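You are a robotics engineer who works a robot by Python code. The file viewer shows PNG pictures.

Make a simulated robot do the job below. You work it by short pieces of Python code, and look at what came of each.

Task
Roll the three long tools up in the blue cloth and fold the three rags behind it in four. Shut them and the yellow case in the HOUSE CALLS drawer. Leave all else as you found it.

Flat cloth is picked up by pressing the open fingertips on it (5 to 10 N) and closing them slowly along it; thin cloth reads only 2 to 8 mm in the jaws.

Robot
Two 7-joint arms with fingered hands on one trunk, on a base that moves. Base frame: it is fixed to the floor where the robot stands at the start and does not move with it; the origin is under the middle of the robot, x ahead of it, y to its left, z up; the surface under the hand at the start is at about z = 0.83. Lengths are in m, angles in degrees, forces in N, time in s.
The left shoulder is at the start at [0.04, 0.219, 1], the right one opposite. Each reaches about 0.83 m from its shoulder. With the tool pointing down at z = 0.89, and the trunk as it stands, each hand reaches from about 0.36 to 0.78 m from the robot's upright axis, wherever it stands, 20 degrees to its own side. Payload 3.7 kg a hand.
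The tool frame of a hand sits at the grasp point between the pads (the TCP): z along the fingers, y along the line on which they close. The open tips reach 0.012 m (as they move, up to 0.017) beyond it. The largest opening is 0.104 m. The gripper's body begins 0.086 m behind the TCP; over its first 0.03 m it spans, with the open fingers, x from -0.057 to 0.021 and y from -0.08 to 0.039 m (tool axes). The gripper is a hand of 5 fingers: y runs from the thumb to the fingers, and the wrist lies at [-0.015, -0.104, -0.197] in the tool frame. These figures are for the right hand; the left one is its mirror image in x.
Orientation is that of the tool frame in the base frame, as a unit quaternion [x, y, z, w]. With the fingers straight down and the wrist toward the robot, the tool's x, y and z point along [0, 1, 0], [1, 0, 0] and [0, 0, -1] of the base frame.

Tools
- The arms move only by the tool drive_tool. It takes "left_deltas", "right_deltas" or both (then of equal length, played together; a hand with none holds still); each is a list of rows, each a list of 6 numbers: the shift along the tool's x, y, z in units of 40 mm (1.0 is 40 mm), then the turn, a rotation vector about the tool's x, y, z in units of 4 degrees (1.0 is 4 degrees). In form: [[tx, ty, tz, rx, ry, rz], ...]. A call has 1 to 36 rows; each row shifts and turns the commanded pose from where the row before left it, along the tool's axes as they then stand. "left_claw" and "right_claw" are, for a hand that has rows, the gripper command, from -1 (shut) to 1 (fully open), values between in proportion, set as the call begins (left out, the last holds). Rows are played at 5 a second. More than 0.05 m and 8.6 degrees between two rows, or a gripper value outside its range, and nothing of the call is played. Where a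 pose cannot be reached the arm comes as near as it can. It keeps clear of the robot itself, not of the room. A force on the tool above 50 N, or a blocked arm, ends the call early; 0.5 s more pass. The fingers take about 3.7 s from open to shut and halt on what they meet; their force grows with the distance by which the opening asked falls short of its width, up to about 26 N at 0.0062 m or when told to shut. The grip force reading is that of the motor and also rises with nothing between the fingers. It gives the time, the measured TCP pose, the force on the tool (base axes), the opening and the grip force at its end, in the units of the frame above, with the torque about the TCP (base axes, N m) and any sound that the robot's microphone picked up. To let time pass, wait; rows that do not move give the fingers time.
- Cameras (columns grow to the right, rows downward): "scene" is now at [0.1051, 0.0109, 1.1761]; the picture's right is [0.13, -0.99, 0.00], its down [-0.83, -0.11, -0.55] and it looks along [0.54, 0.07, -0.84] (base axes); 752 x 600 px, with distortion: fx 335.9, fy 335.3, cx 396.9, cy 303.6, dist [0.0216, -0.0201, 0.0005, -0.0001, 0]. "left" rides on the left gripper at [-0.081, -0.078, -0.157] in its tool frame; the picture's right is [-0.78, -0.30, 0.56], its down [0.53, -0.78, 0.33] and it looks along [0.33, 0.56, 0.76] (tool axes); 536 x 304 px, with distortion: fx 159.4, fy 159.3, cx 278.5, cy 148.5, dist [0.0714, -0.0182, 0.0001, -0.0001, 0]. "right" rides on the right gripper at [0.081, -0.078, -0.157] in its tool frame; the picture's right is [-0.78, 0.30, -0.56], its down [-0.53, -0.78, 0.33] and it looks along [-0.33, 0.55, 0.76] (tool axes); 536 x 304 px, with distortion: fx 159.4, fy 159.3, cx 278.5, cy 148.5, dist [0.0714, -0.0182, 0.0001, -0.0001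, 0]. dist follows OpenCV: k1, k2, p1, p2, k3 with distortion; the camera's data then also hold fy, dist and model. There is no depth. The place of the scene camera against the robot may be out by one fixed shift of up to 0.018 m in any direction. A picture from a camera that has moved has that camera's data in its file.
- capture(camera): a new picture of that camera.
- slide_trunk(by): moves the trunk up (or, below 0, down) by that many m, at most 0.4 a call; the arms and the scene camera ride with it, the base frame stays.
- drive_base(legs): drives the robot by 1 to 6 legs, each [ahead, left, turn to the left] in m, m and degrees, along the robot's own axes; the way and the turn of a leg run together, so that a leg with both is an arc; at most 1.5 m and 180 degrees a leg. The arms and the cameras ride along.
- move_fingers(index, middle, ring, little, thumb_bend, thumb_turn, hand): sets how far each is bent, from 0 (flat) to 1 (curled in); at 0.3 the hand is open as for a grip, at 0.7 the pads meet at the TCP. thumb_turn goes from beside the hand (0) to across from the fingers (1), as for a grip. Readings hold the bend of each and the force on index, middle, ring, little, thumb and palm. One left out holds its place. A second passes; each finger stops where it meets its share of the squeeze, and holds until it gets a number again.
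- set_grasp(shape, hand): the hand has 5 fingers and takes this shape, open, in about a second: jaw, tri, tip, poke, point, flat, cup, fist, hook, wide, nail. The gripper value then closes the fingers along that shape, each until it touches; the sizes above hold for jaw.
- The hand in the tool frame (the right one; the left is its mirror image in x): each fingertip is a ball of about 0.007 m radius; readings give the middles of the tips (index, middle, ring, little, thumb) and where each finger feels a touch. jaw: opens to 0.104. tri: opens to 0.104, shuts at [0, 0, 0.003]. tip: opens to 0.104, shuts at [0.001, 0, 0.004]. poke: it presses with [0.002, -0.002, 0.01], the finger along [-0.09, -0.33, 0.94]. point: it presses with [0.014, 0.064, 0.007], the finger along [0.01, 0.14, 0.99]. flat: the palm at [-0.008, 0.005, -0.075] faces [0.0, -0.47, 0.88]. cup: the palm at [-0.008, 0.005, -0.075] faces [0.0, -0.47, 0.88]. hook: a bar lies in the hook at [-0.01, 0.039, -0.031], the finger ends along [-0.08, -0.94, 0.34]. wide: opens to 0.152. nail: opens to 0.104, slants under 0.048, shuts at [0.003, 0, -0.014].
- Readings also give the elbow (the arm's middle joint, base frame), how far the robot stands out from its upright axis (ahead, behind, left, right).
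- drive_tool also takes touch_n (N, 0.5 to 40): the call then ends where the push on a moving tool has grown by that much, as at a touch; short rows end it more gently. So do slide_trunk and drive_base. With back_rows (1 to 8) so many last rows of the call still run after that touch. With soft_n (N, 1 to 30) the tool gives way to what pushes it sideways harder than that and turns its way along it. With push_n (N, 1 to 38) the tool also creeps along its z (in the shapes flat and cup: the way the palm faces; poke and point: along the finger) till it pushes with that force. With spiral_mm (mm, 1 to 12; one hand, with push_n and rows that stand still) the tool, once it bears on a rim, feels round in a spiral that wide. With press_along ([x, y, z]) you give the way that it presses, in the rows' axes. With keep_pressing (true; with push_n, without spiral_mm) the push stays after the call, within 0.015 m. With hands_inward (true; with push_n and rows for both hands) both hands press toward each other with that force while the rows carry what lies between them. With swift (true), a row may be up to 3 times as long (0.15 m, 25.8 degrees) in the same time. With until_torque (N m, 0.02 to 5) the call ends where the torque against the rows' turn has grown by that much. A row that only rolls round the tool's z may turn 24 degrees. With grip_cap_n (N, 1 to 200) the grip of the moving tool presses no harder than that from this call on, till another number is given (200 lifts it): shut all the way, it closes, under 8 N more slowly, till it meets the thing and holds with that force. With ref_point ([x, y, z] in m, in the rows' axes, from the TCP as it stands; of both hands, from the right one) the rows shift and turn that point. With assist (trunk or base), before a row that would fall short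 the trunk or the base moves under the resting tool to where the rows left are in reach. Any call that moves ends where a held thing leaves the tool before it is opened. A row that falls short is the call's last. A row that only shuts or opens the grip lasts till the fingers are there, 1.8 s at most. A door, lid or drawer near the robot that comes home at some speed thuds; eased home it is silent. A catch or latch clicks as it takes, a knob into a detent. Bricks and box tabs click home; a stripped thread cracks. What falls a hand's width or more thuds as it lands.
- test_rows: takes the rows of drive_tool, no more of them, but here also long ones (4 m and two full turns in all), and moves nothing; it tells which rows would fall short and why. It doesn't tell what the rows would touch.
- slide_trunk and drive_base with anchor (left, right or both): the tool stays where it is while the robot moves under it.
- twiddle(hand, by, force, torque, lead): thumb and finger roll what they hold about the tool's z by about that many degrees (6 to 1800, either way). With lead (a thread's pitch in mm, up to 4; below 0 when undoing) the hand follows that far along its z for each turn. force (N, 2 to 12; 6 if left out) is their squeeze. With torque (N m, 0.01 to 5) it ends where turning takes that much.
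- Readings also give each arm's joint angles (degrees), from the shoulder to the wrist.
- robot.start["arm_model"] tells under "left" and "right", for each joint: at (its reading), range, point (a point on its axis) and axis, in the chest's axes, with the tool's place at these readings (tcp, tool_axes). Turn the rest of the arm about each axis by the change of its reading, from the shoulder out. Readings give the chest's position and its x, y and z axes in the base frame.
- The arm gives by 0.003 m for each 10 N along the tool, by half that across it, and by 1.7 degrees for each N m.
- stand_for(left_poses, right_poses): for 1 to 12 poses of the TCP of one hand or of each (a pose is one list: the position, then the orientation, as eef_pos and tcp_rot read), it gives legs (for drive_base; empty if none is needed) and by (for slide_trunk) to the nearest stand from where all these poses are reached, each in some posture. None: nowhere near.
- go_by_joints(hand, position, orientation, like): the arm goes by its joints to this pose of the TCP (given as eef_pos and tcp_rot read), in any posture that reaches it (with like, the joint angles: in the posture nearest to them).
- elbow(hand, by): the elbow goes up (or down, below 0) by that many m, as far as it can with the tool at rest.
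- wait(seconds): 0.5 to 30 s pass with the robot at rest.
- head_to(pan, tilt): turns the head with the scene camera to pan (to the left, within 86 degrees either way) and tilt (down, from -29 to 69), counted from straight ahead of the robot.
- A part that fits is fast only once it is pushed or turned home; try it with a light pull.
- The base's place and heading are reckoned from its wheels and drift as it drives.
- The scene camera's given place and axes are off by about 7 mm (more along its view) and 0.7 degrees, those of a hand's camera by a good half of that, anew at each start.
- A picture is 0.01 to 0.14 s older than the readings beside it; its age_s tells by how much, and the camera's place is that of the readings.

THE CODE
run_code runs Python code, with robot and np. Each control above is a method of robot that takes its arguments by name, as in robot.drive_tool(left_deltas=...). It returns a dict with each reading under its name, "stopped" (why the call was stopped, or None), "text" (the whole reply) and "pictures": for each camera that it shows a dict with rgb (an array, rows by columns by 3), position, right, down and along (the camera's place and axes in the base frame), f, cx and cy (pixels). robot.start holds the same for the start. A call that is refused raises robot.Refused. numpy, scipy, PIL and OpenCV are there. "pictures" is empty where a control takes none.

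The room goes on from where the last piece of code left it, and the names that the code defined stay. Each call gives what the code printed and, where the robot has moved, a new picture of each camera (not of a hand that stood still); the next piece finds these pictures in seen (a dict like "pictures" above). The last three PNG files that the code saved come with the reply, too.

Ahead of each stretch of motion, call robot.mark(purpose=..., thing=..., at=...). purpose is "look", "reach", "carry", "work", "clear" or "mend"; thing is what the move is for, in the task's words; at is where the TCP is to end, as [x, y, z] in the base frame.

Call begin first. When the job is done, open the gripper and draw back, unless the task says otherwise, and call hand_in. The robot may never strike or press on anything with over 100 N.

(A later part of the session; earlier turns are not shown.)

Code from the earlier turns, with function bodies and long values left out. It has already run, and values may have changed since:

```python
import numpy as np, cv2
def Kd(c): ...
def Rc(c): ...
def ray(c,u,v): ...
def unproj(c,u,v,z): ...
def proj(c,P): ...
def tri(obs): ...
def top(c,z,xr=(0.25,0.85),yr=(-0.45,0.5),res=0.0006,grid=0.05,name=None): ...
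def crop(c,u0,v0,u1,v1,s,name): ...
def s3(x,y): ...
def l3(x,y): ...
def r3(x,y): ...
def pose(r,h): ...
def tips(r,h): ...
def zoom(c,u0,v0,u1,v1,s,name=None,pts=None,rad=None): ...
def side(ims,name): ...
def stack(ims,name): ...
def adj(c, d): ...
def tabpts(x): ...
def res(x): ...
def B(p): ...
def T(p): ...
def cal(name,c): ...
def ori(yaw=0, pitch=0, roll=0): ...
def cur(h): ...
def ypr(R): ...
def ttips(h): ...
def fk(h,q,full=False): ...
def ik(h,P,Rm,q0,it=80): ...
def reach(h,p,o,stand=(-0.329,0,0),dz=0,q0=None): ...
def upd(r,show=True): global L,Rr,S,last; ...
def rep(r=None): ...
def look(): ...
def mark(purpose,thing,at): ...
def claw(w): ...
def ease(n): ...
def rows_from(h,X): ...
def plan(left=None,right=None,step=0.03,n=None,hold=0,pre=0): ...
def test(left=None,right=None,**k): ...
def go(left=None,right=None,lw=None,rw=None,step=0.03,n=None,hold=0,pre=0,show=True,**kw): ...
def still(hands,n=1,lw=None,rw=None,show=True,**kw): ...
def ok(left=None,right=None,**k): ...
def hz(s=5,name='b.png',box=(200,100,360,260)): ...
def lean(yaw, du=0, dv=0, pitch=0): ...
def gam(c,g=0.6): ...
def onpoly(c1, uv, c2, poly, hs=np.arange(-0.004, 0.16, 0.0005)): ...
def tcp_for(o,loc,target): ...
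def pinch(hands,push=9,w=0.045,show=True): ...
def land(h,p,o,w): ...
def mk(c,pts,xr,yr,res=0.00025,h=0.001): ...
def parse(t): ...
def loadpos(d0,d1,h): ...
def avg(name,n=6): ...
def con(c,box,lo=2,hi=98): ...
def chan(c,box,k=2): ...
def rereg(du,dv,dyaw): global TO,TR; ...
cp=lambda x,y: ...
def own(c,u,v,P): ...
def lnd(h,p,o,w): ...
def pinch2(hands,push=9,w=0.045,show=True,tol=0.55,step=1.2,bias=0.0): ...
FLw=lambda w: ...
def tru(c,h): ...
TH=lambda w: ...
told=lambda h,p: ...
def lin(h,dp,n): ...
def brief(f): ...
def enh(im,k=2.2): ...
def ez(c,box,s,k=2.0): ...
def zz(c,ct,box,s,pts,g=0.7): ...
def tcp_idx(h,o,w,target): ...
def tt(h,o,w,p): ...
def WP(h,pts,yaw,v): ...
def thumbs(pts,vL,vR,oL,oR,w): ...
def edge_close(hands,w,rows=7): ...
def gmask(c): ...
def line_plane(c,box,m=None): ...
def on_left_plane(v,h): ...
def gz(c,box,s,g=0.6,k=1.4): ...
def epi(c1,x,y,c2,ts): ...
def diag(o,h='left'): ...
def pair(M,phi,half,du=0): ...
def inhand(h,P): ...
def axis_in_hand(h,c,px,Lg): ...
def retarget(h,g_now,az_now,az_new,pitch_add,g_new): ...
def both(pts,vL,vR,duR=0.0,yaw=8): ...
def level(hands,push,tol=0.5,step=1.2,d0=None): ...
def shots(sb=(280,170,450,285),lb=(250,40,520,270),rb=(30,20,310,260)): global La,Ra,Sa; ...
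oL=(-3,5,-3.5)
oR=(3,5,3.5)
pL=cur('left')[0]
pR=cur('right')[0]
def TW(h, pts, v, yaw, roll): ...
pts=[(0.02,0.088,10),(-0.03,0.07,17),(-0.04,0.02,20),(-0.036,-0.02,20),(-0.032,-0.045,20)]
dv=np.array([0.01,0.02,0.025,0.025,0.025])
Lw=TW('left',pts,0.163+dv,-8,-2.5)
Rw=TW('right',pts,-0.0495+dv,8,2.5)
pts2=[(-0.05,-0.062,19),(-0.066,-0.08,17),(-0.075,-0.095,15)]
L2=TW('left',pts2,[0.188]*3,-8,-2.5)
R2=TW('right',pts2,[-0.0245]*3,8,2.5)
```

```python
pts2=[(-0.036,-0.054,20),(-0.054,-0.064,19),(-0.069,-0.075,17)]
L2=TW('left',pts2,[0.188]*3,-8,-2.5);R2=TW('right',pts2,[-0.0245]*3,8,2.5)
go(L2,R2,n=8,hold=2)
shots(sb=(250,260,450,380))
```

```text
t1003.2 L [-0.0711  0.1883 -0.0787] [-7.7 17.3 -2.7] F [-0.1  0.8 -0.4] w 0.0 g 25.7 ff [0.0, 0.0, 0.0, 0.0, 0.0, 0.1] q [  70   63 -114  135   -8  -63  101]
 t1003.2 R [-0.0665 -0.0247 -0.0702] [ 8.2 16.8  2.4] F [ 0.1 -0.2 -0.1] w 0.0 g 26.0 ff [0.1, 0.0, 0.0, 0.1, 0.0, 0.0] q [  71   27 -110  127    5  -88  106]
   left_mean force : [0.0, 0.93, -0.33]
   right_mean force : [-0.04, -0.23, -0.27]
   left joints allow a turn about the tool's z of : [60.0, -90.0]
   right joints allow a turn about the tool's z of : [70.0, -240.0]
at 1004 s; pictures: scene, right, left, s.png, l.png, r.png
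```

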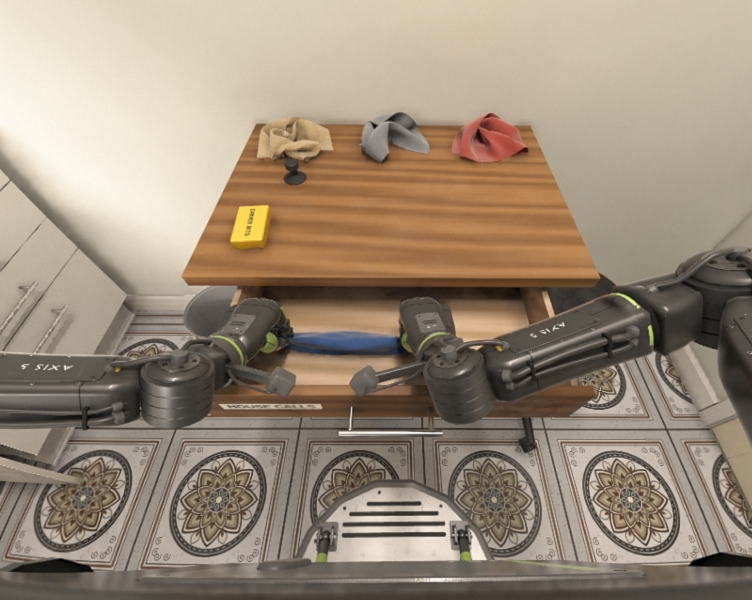

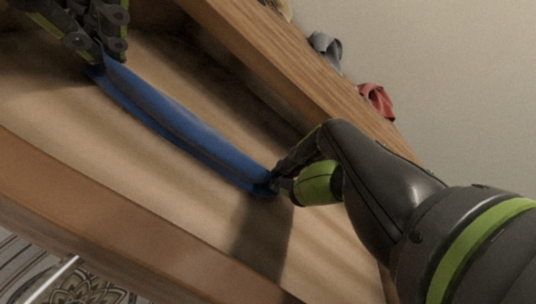

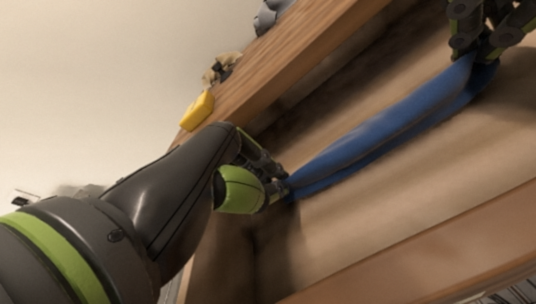

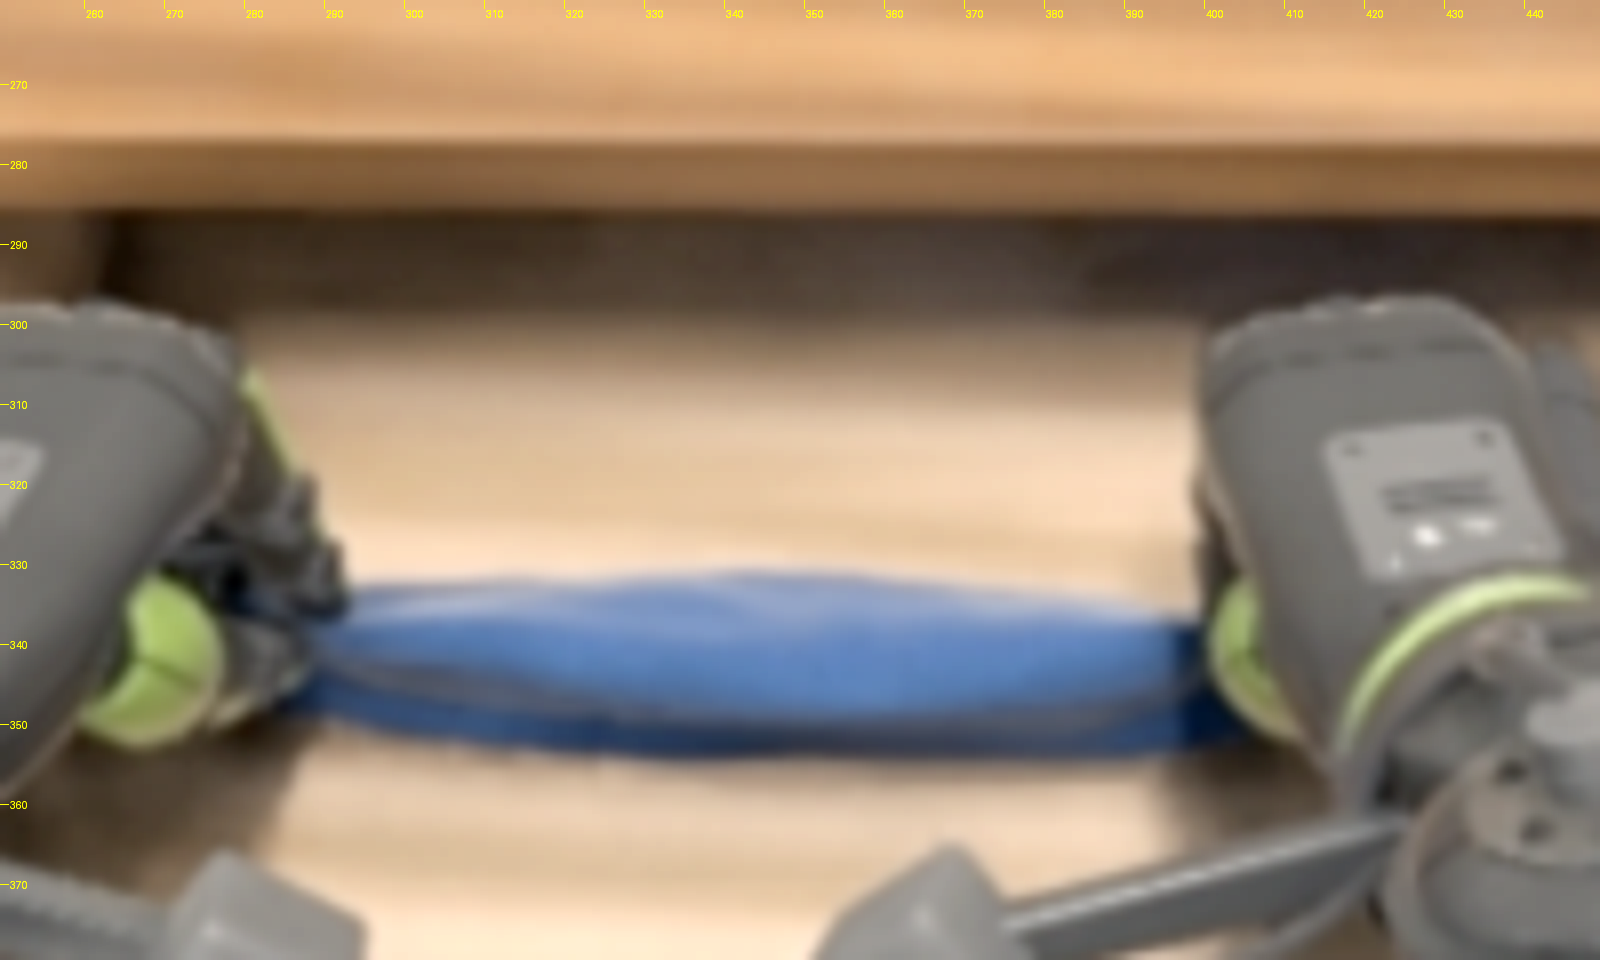

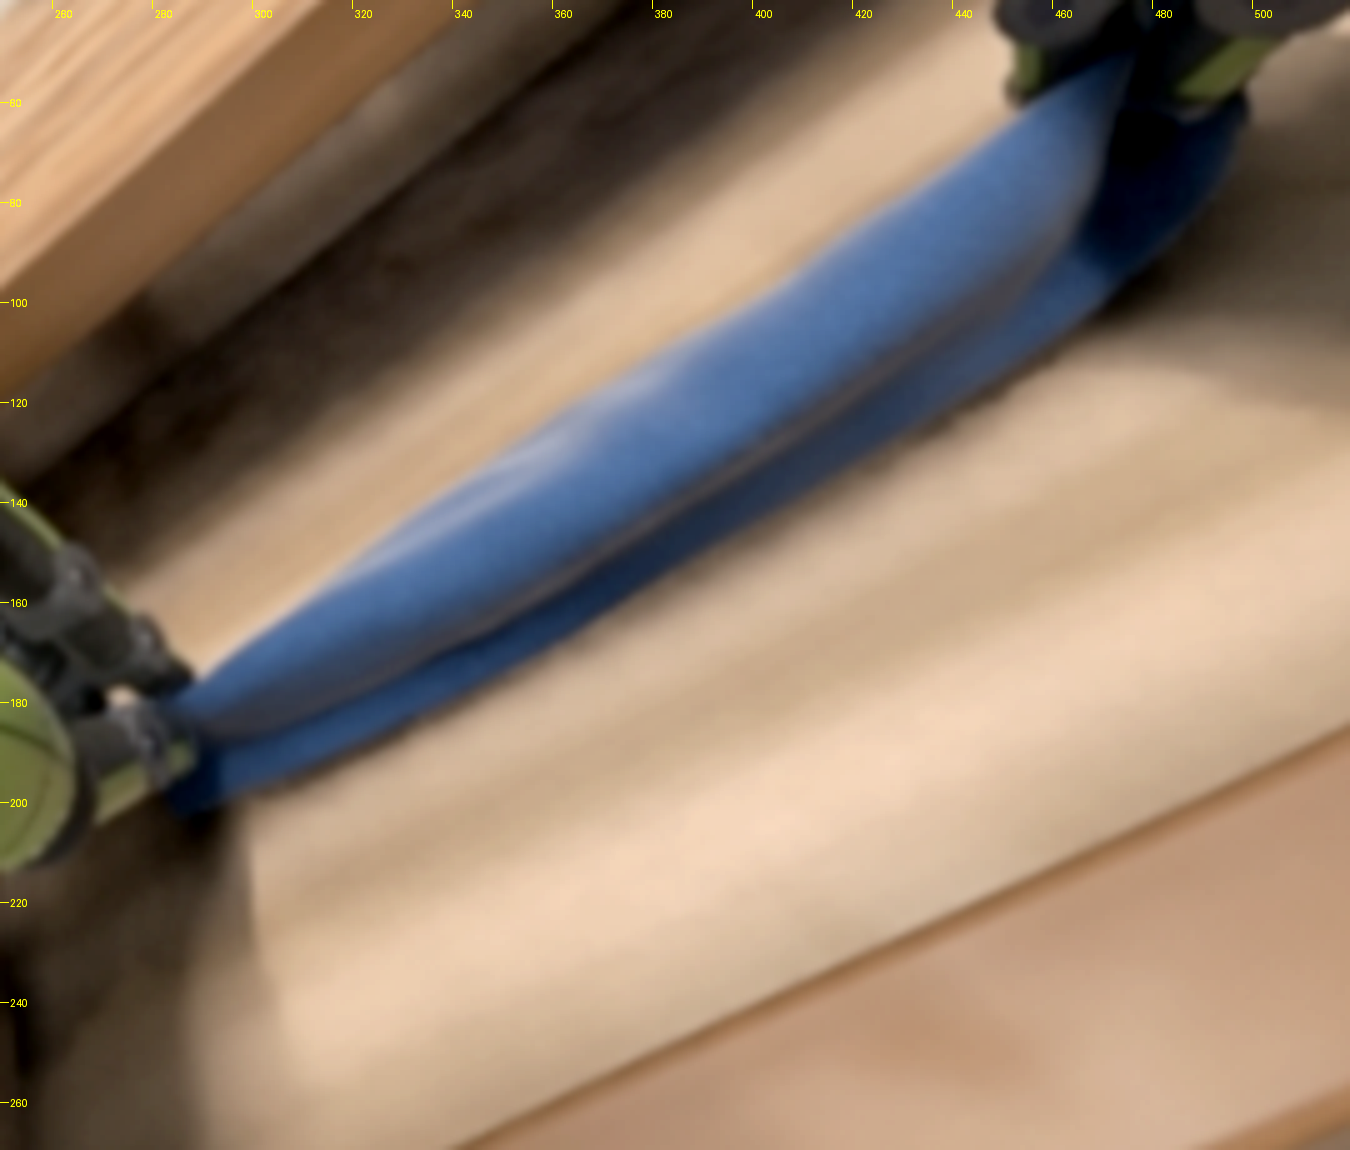

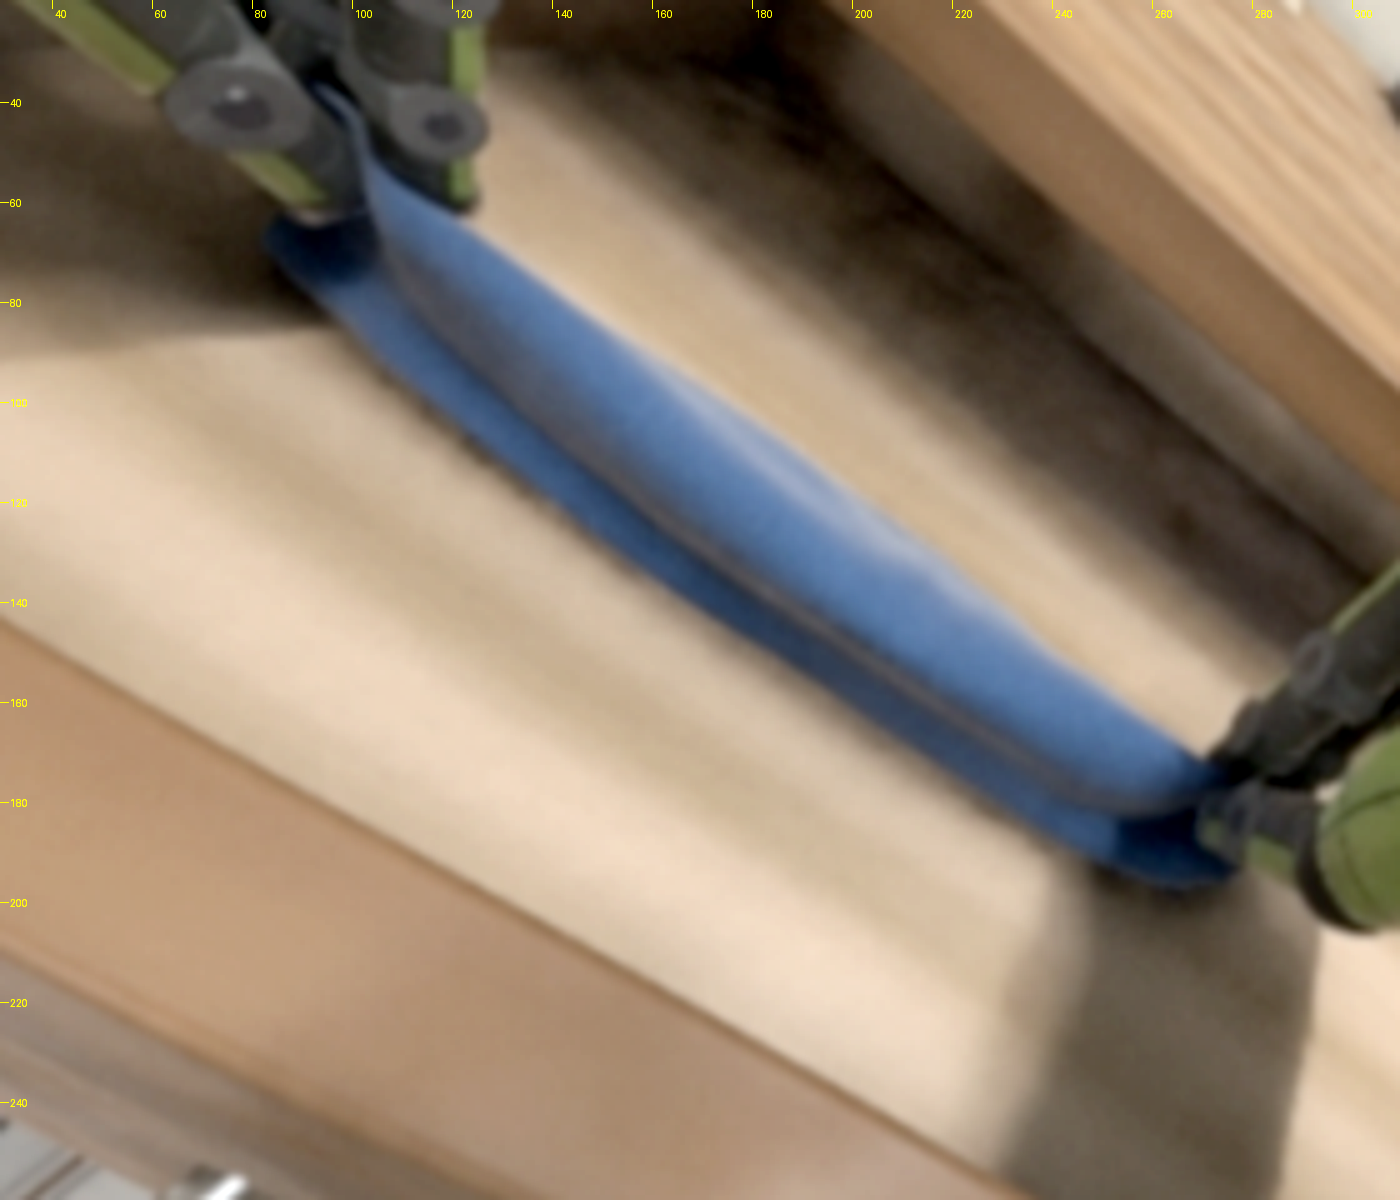

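```python
pts2=[(-0.076,-0.084,16),(-0.08,-0.092,15)]
L2=TW('left',pts2,[0.188]*2,-8,-2.5);R2=TW('right',pts2,[-0.0245]*2,8,2.5)
go(L2,R2,n=5,touch_n=3)
mark('clear','blue cloth',(-0.08,0.195,0.03))
still(['left','right'],n=5,lw=0.028,rw=0.028)
pts3=[(-0.086,-0.06,16),(-0.075,0.0,20),(-0.04,0.06,24)]
L3=TW('left',pts3,[0.192,0.198,0.205],-8,-2.5);R3=TW('right',pts3,[-0.029,-0.05,-0.08],8,2.5)
if ok(L3,R3): go(L3,R3,n=9)
shots(sb=(250,260,450,380),lb=(250,40,530,300),rb=(30,20,310,300))
```

```text
t1008.1 L [-0.0813  0.1879 -0.0952] [-8.  15.  -2.6] F [-0.2  0.9  0.3] w 0.0 g 26.6 ff [0.0, 0.0, 0.0, 0.1, 0.0, 0.0] q [  69   62 -115  134   -8  -63  101]
 t1008.1 R [-0.078  -0.0249 -0.087 ] [ 8.1 15.2  2.6] F [-0.2 -0.3  0. ] w 0.0 g 26.2 ff [0.1, 0.0, 0.1, 0.0, 0.1, 0.0] q [  69   27 -111  126    4  -88  107]
   left joints allow a turn about the tool's z of : [60.0, -90.0]
   right joints allow a turn about the tool's z of : [70.0, -240.0]
 t1009.9 L [-0.0816  0.1878 -0.0952] [-7.9 15.1 -2.5] F [-0.1  1.2  0.2] w 0.0289 g 0.1 ff [0.0, 0.0, 0.0, 0.0, 0.0, 0.1] q [  68   62 -115  134   -8  -63  101]
 t1009.9 R [-0.0784 -0.0242 -0.0869] [ 8.1 15.2  2.6] F [-0.4 -0.7  0. ] w 0.0275 g 0.0 ff [0.0, 0.0, 0.0, 0.0, 0.1, 0.0] q [  69   27 -111  126    4  -88  106]
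   left_mean force : [0.05, 1.07, 0.22]
   right_mean force : [-0.35, -0.49, -0.01]
   left joints allow a turn about the tool's z of : [60.0, -90.0]
   right joints allow a turn about the tool's z of : [70.0, -240.0]
left hand would fall short: row 5, 6 (row 5: joint 4 at its end (1 is at the shoulder); short by 0.014 m and 1.0 degrees; another posture of the arm reaches the last pose; with assist the robot looks for a place from which the rows are in reach)
left fingertips at the last pose, as now bent (base frame): [[0.349, 0.245, 0.892], [0.354, 0.261, 0.891], [0.357, 0.278, 0.894], [0.36, 0.293, 0.906], [0.312, 0.262, 0.875]]
right fingertips at the last pose, as now bent (base frame): [[0.308, -0.018, 0.901], [0.307, -0.035, 0.9], [0.306, -0.052, 0.903], [0.302, -0.068, 0.914], [0.268, -0.022, 0.884]]
at 1010 s; pictures: scene, right, left, s.png, l.png, r.png
```

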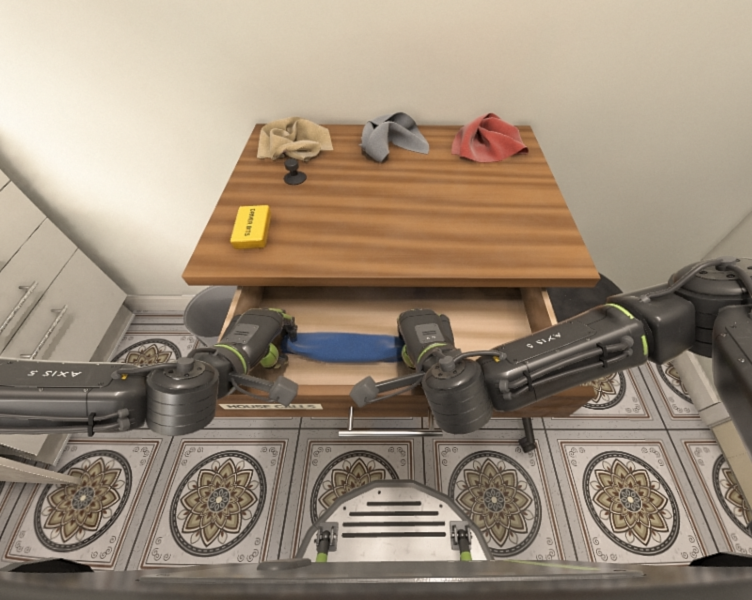

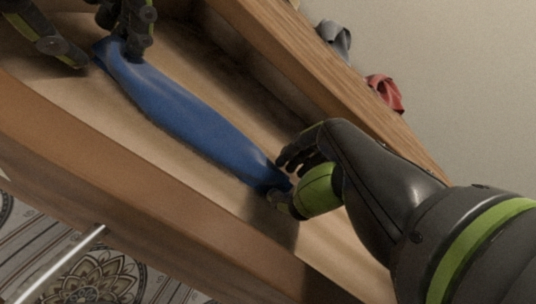

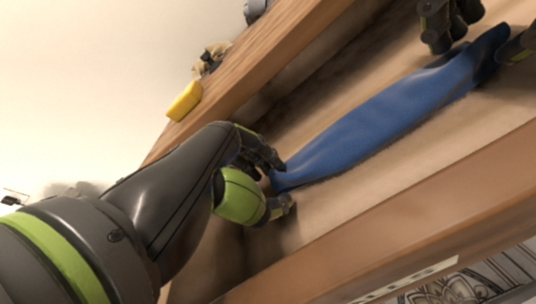

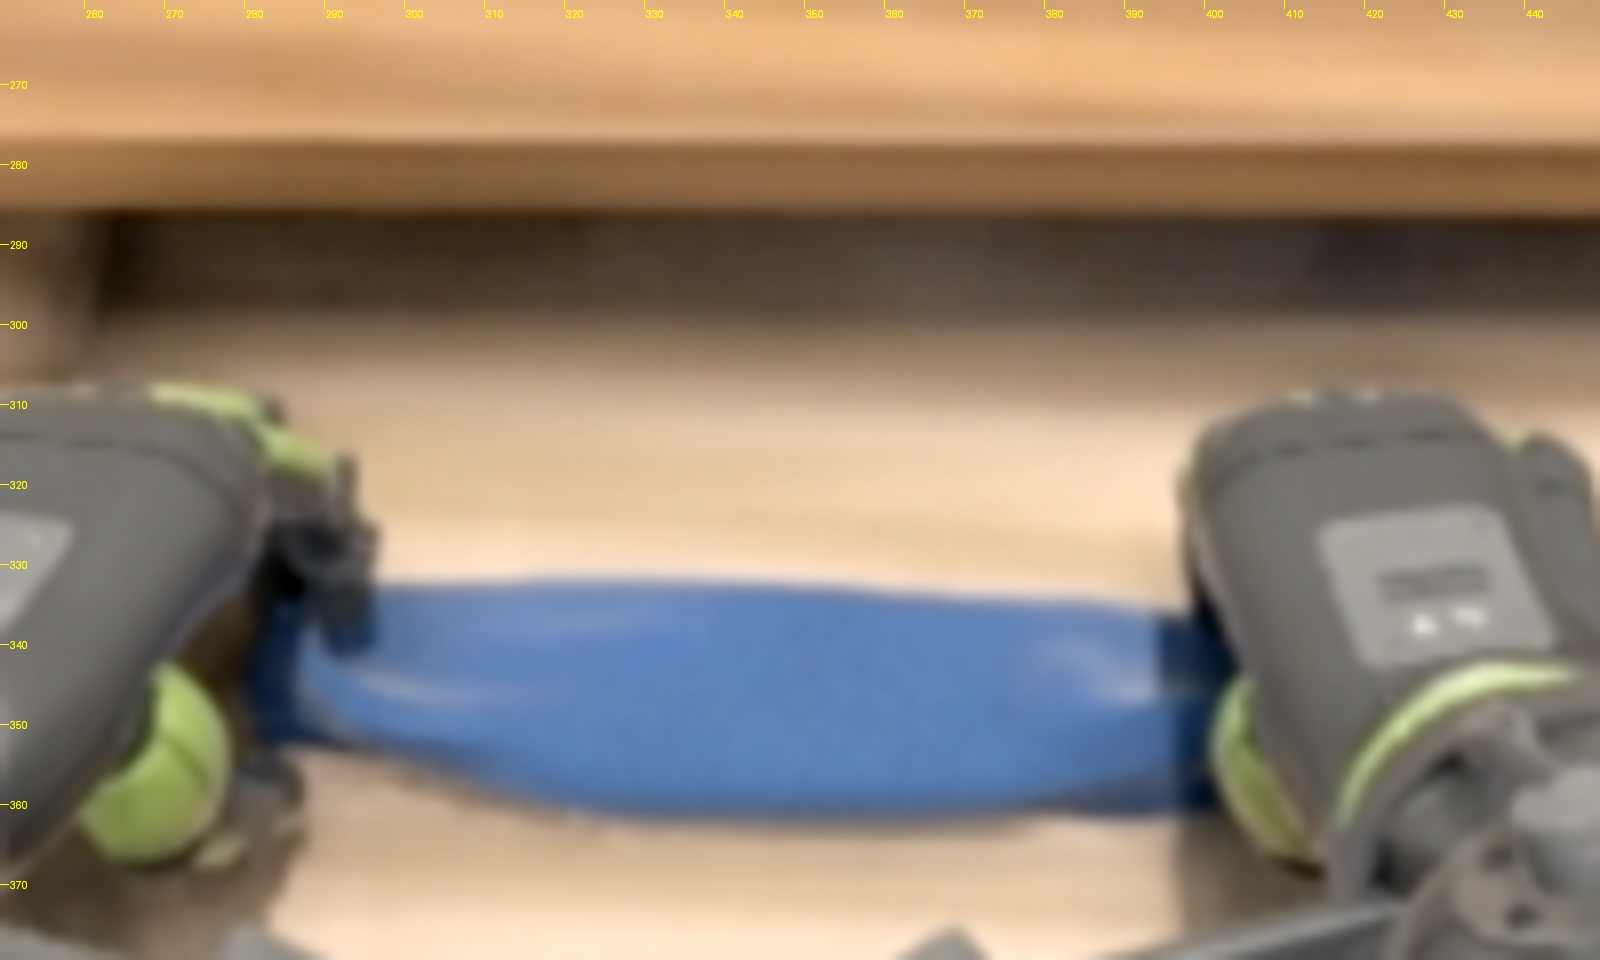

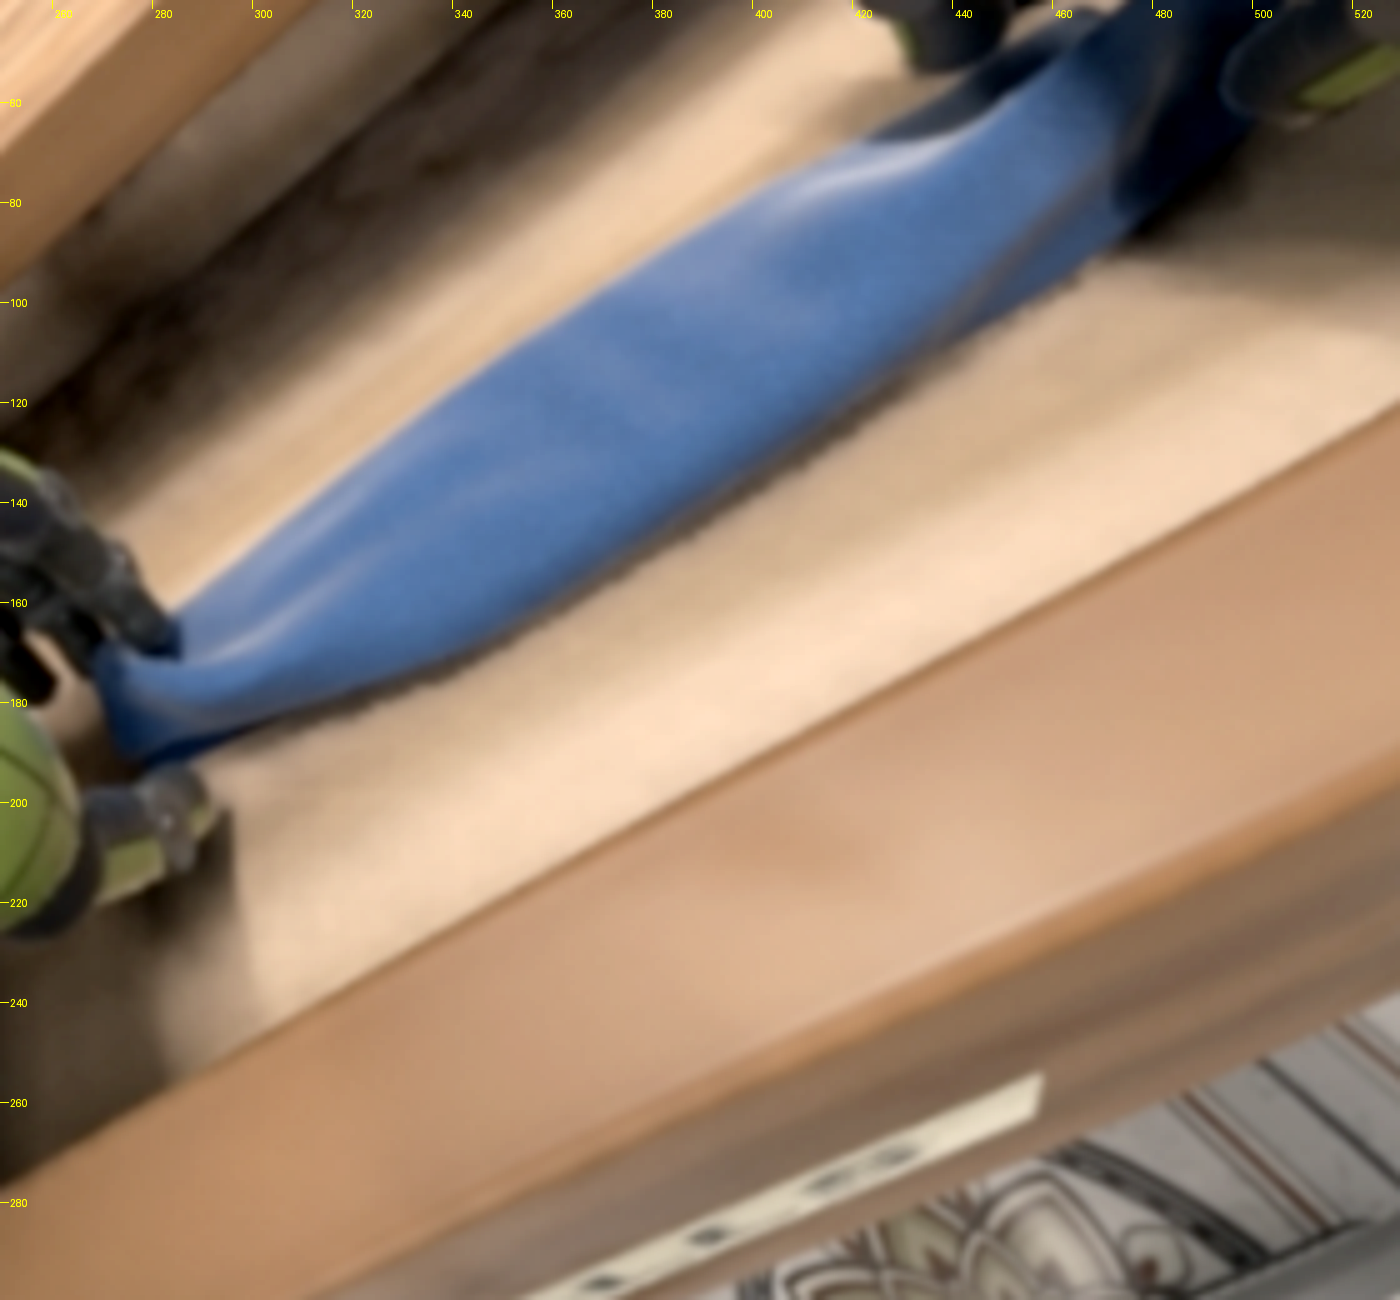

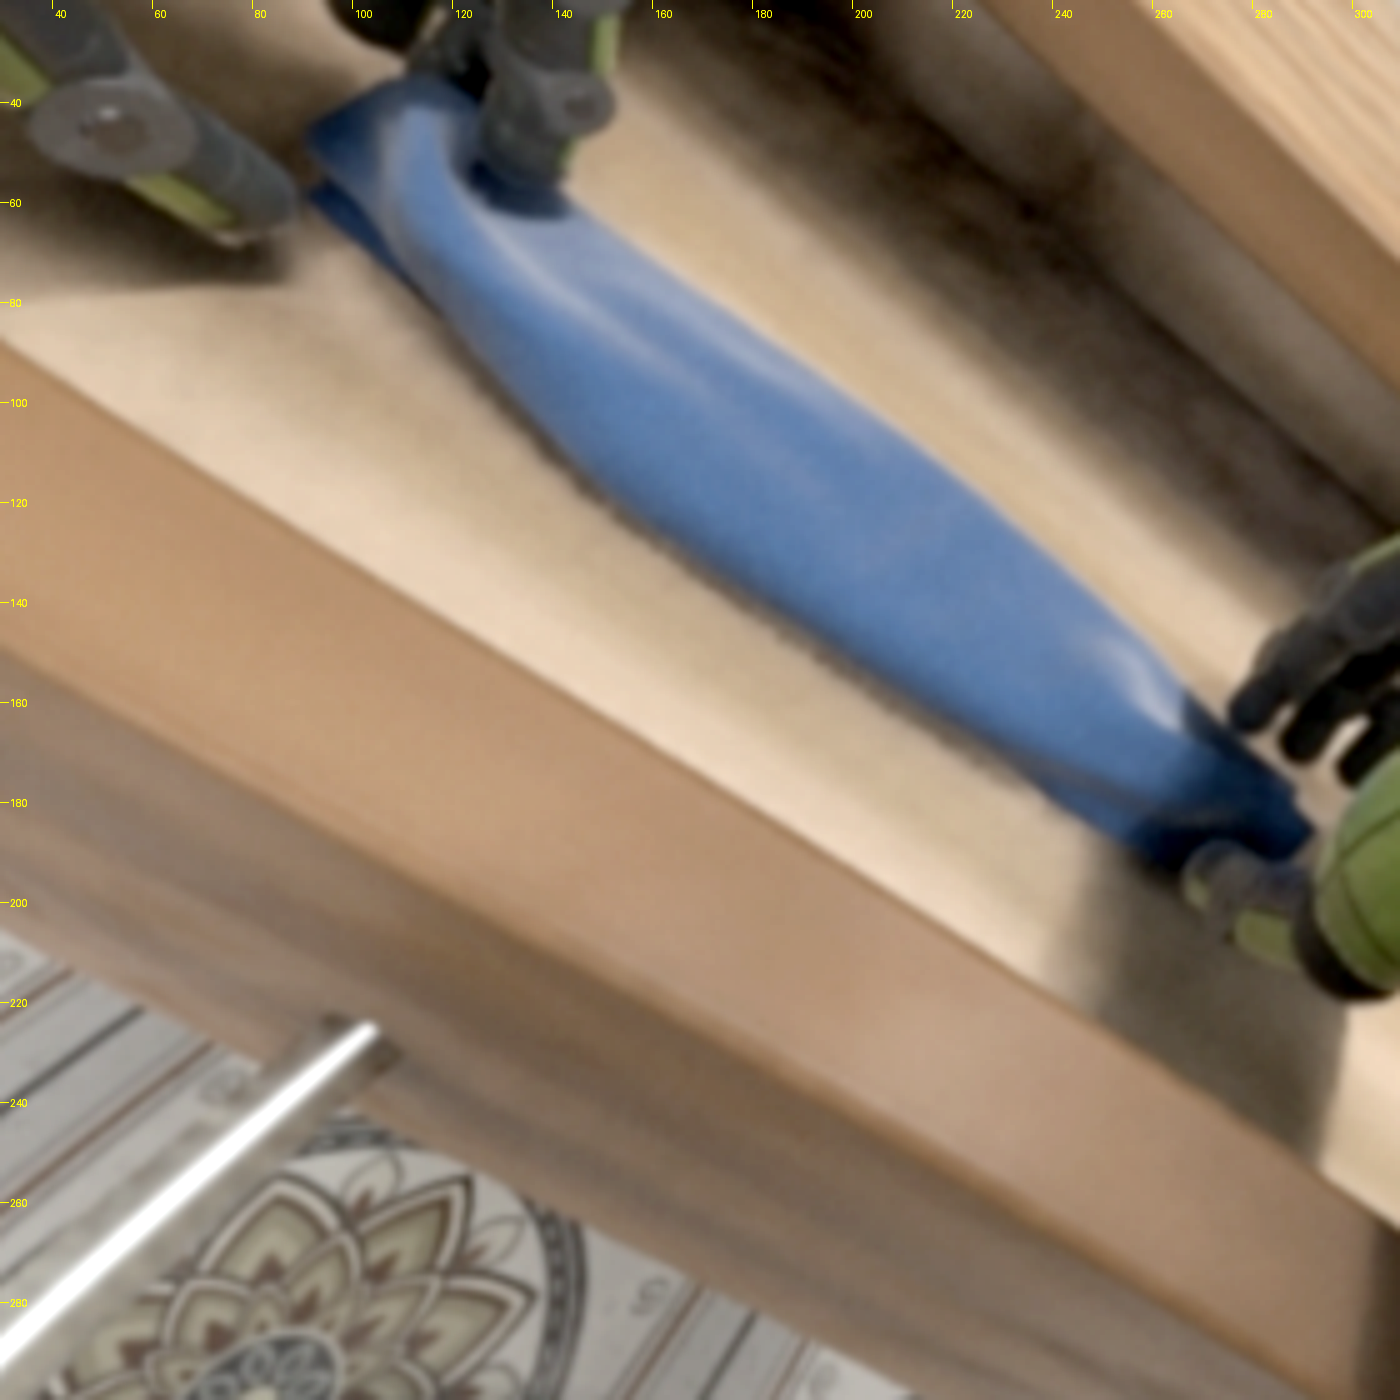

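```python
pts3=[(-0.078,-0.06,13),(-0.06,-0.005,13),(-0.02,0.05,15),(0.03,0.09,18)]
L3=TW('left',pts3,[0.192,0.198,0.21,0.225],-8,-2.5);R3=TW('right',pts3,[-0.029,-0.05,-0.10,-0.17],8,2.5)
if ok(L3,R3): go(L3,R3,n=11)
Sa=avg('scene',8)
gz(Sa,(250,280,450,380),8,0.8,1.3).save('s.png')
gz(Sa,(240,100,550,180),6,0.8,1.5).save('l.png')
top(Sa,-0.105,(-0.2,0.08),(-0.3,0.3),res=0.0004,grid=0.05,name='t.png')
```

```text
t1012.6 L [0.0287 0.2232 0.0866] [-8.3 17.8 -2.2] F [-0.2  1.3  0. ] w 0.0289 g 0.1 ff [0.0, 0.1, 0.0, 0.1, 0.0, 0.0] q [ 100   68 -104  127   39  -53   72]
 t1012.6 R [ 0.0323 -0.1702  0.0956] [ 7.9 17.9  2.4] F [-0.3 -0.4 -0.4] w 0.0275 g 0.1 ff [0.0, 0.1, 0.0, 0.0, 0.1, 0.2] q [ 93  59 -95 128  38 -64  76]
   left joints allow a turn about the tool's z of : [30.0, -110.0]
   right joints allow a turn about the tool's z of : [110.0, -40.0]
at 1013 s; pictures: scene, right, left, s.png, l.png, t.png
```

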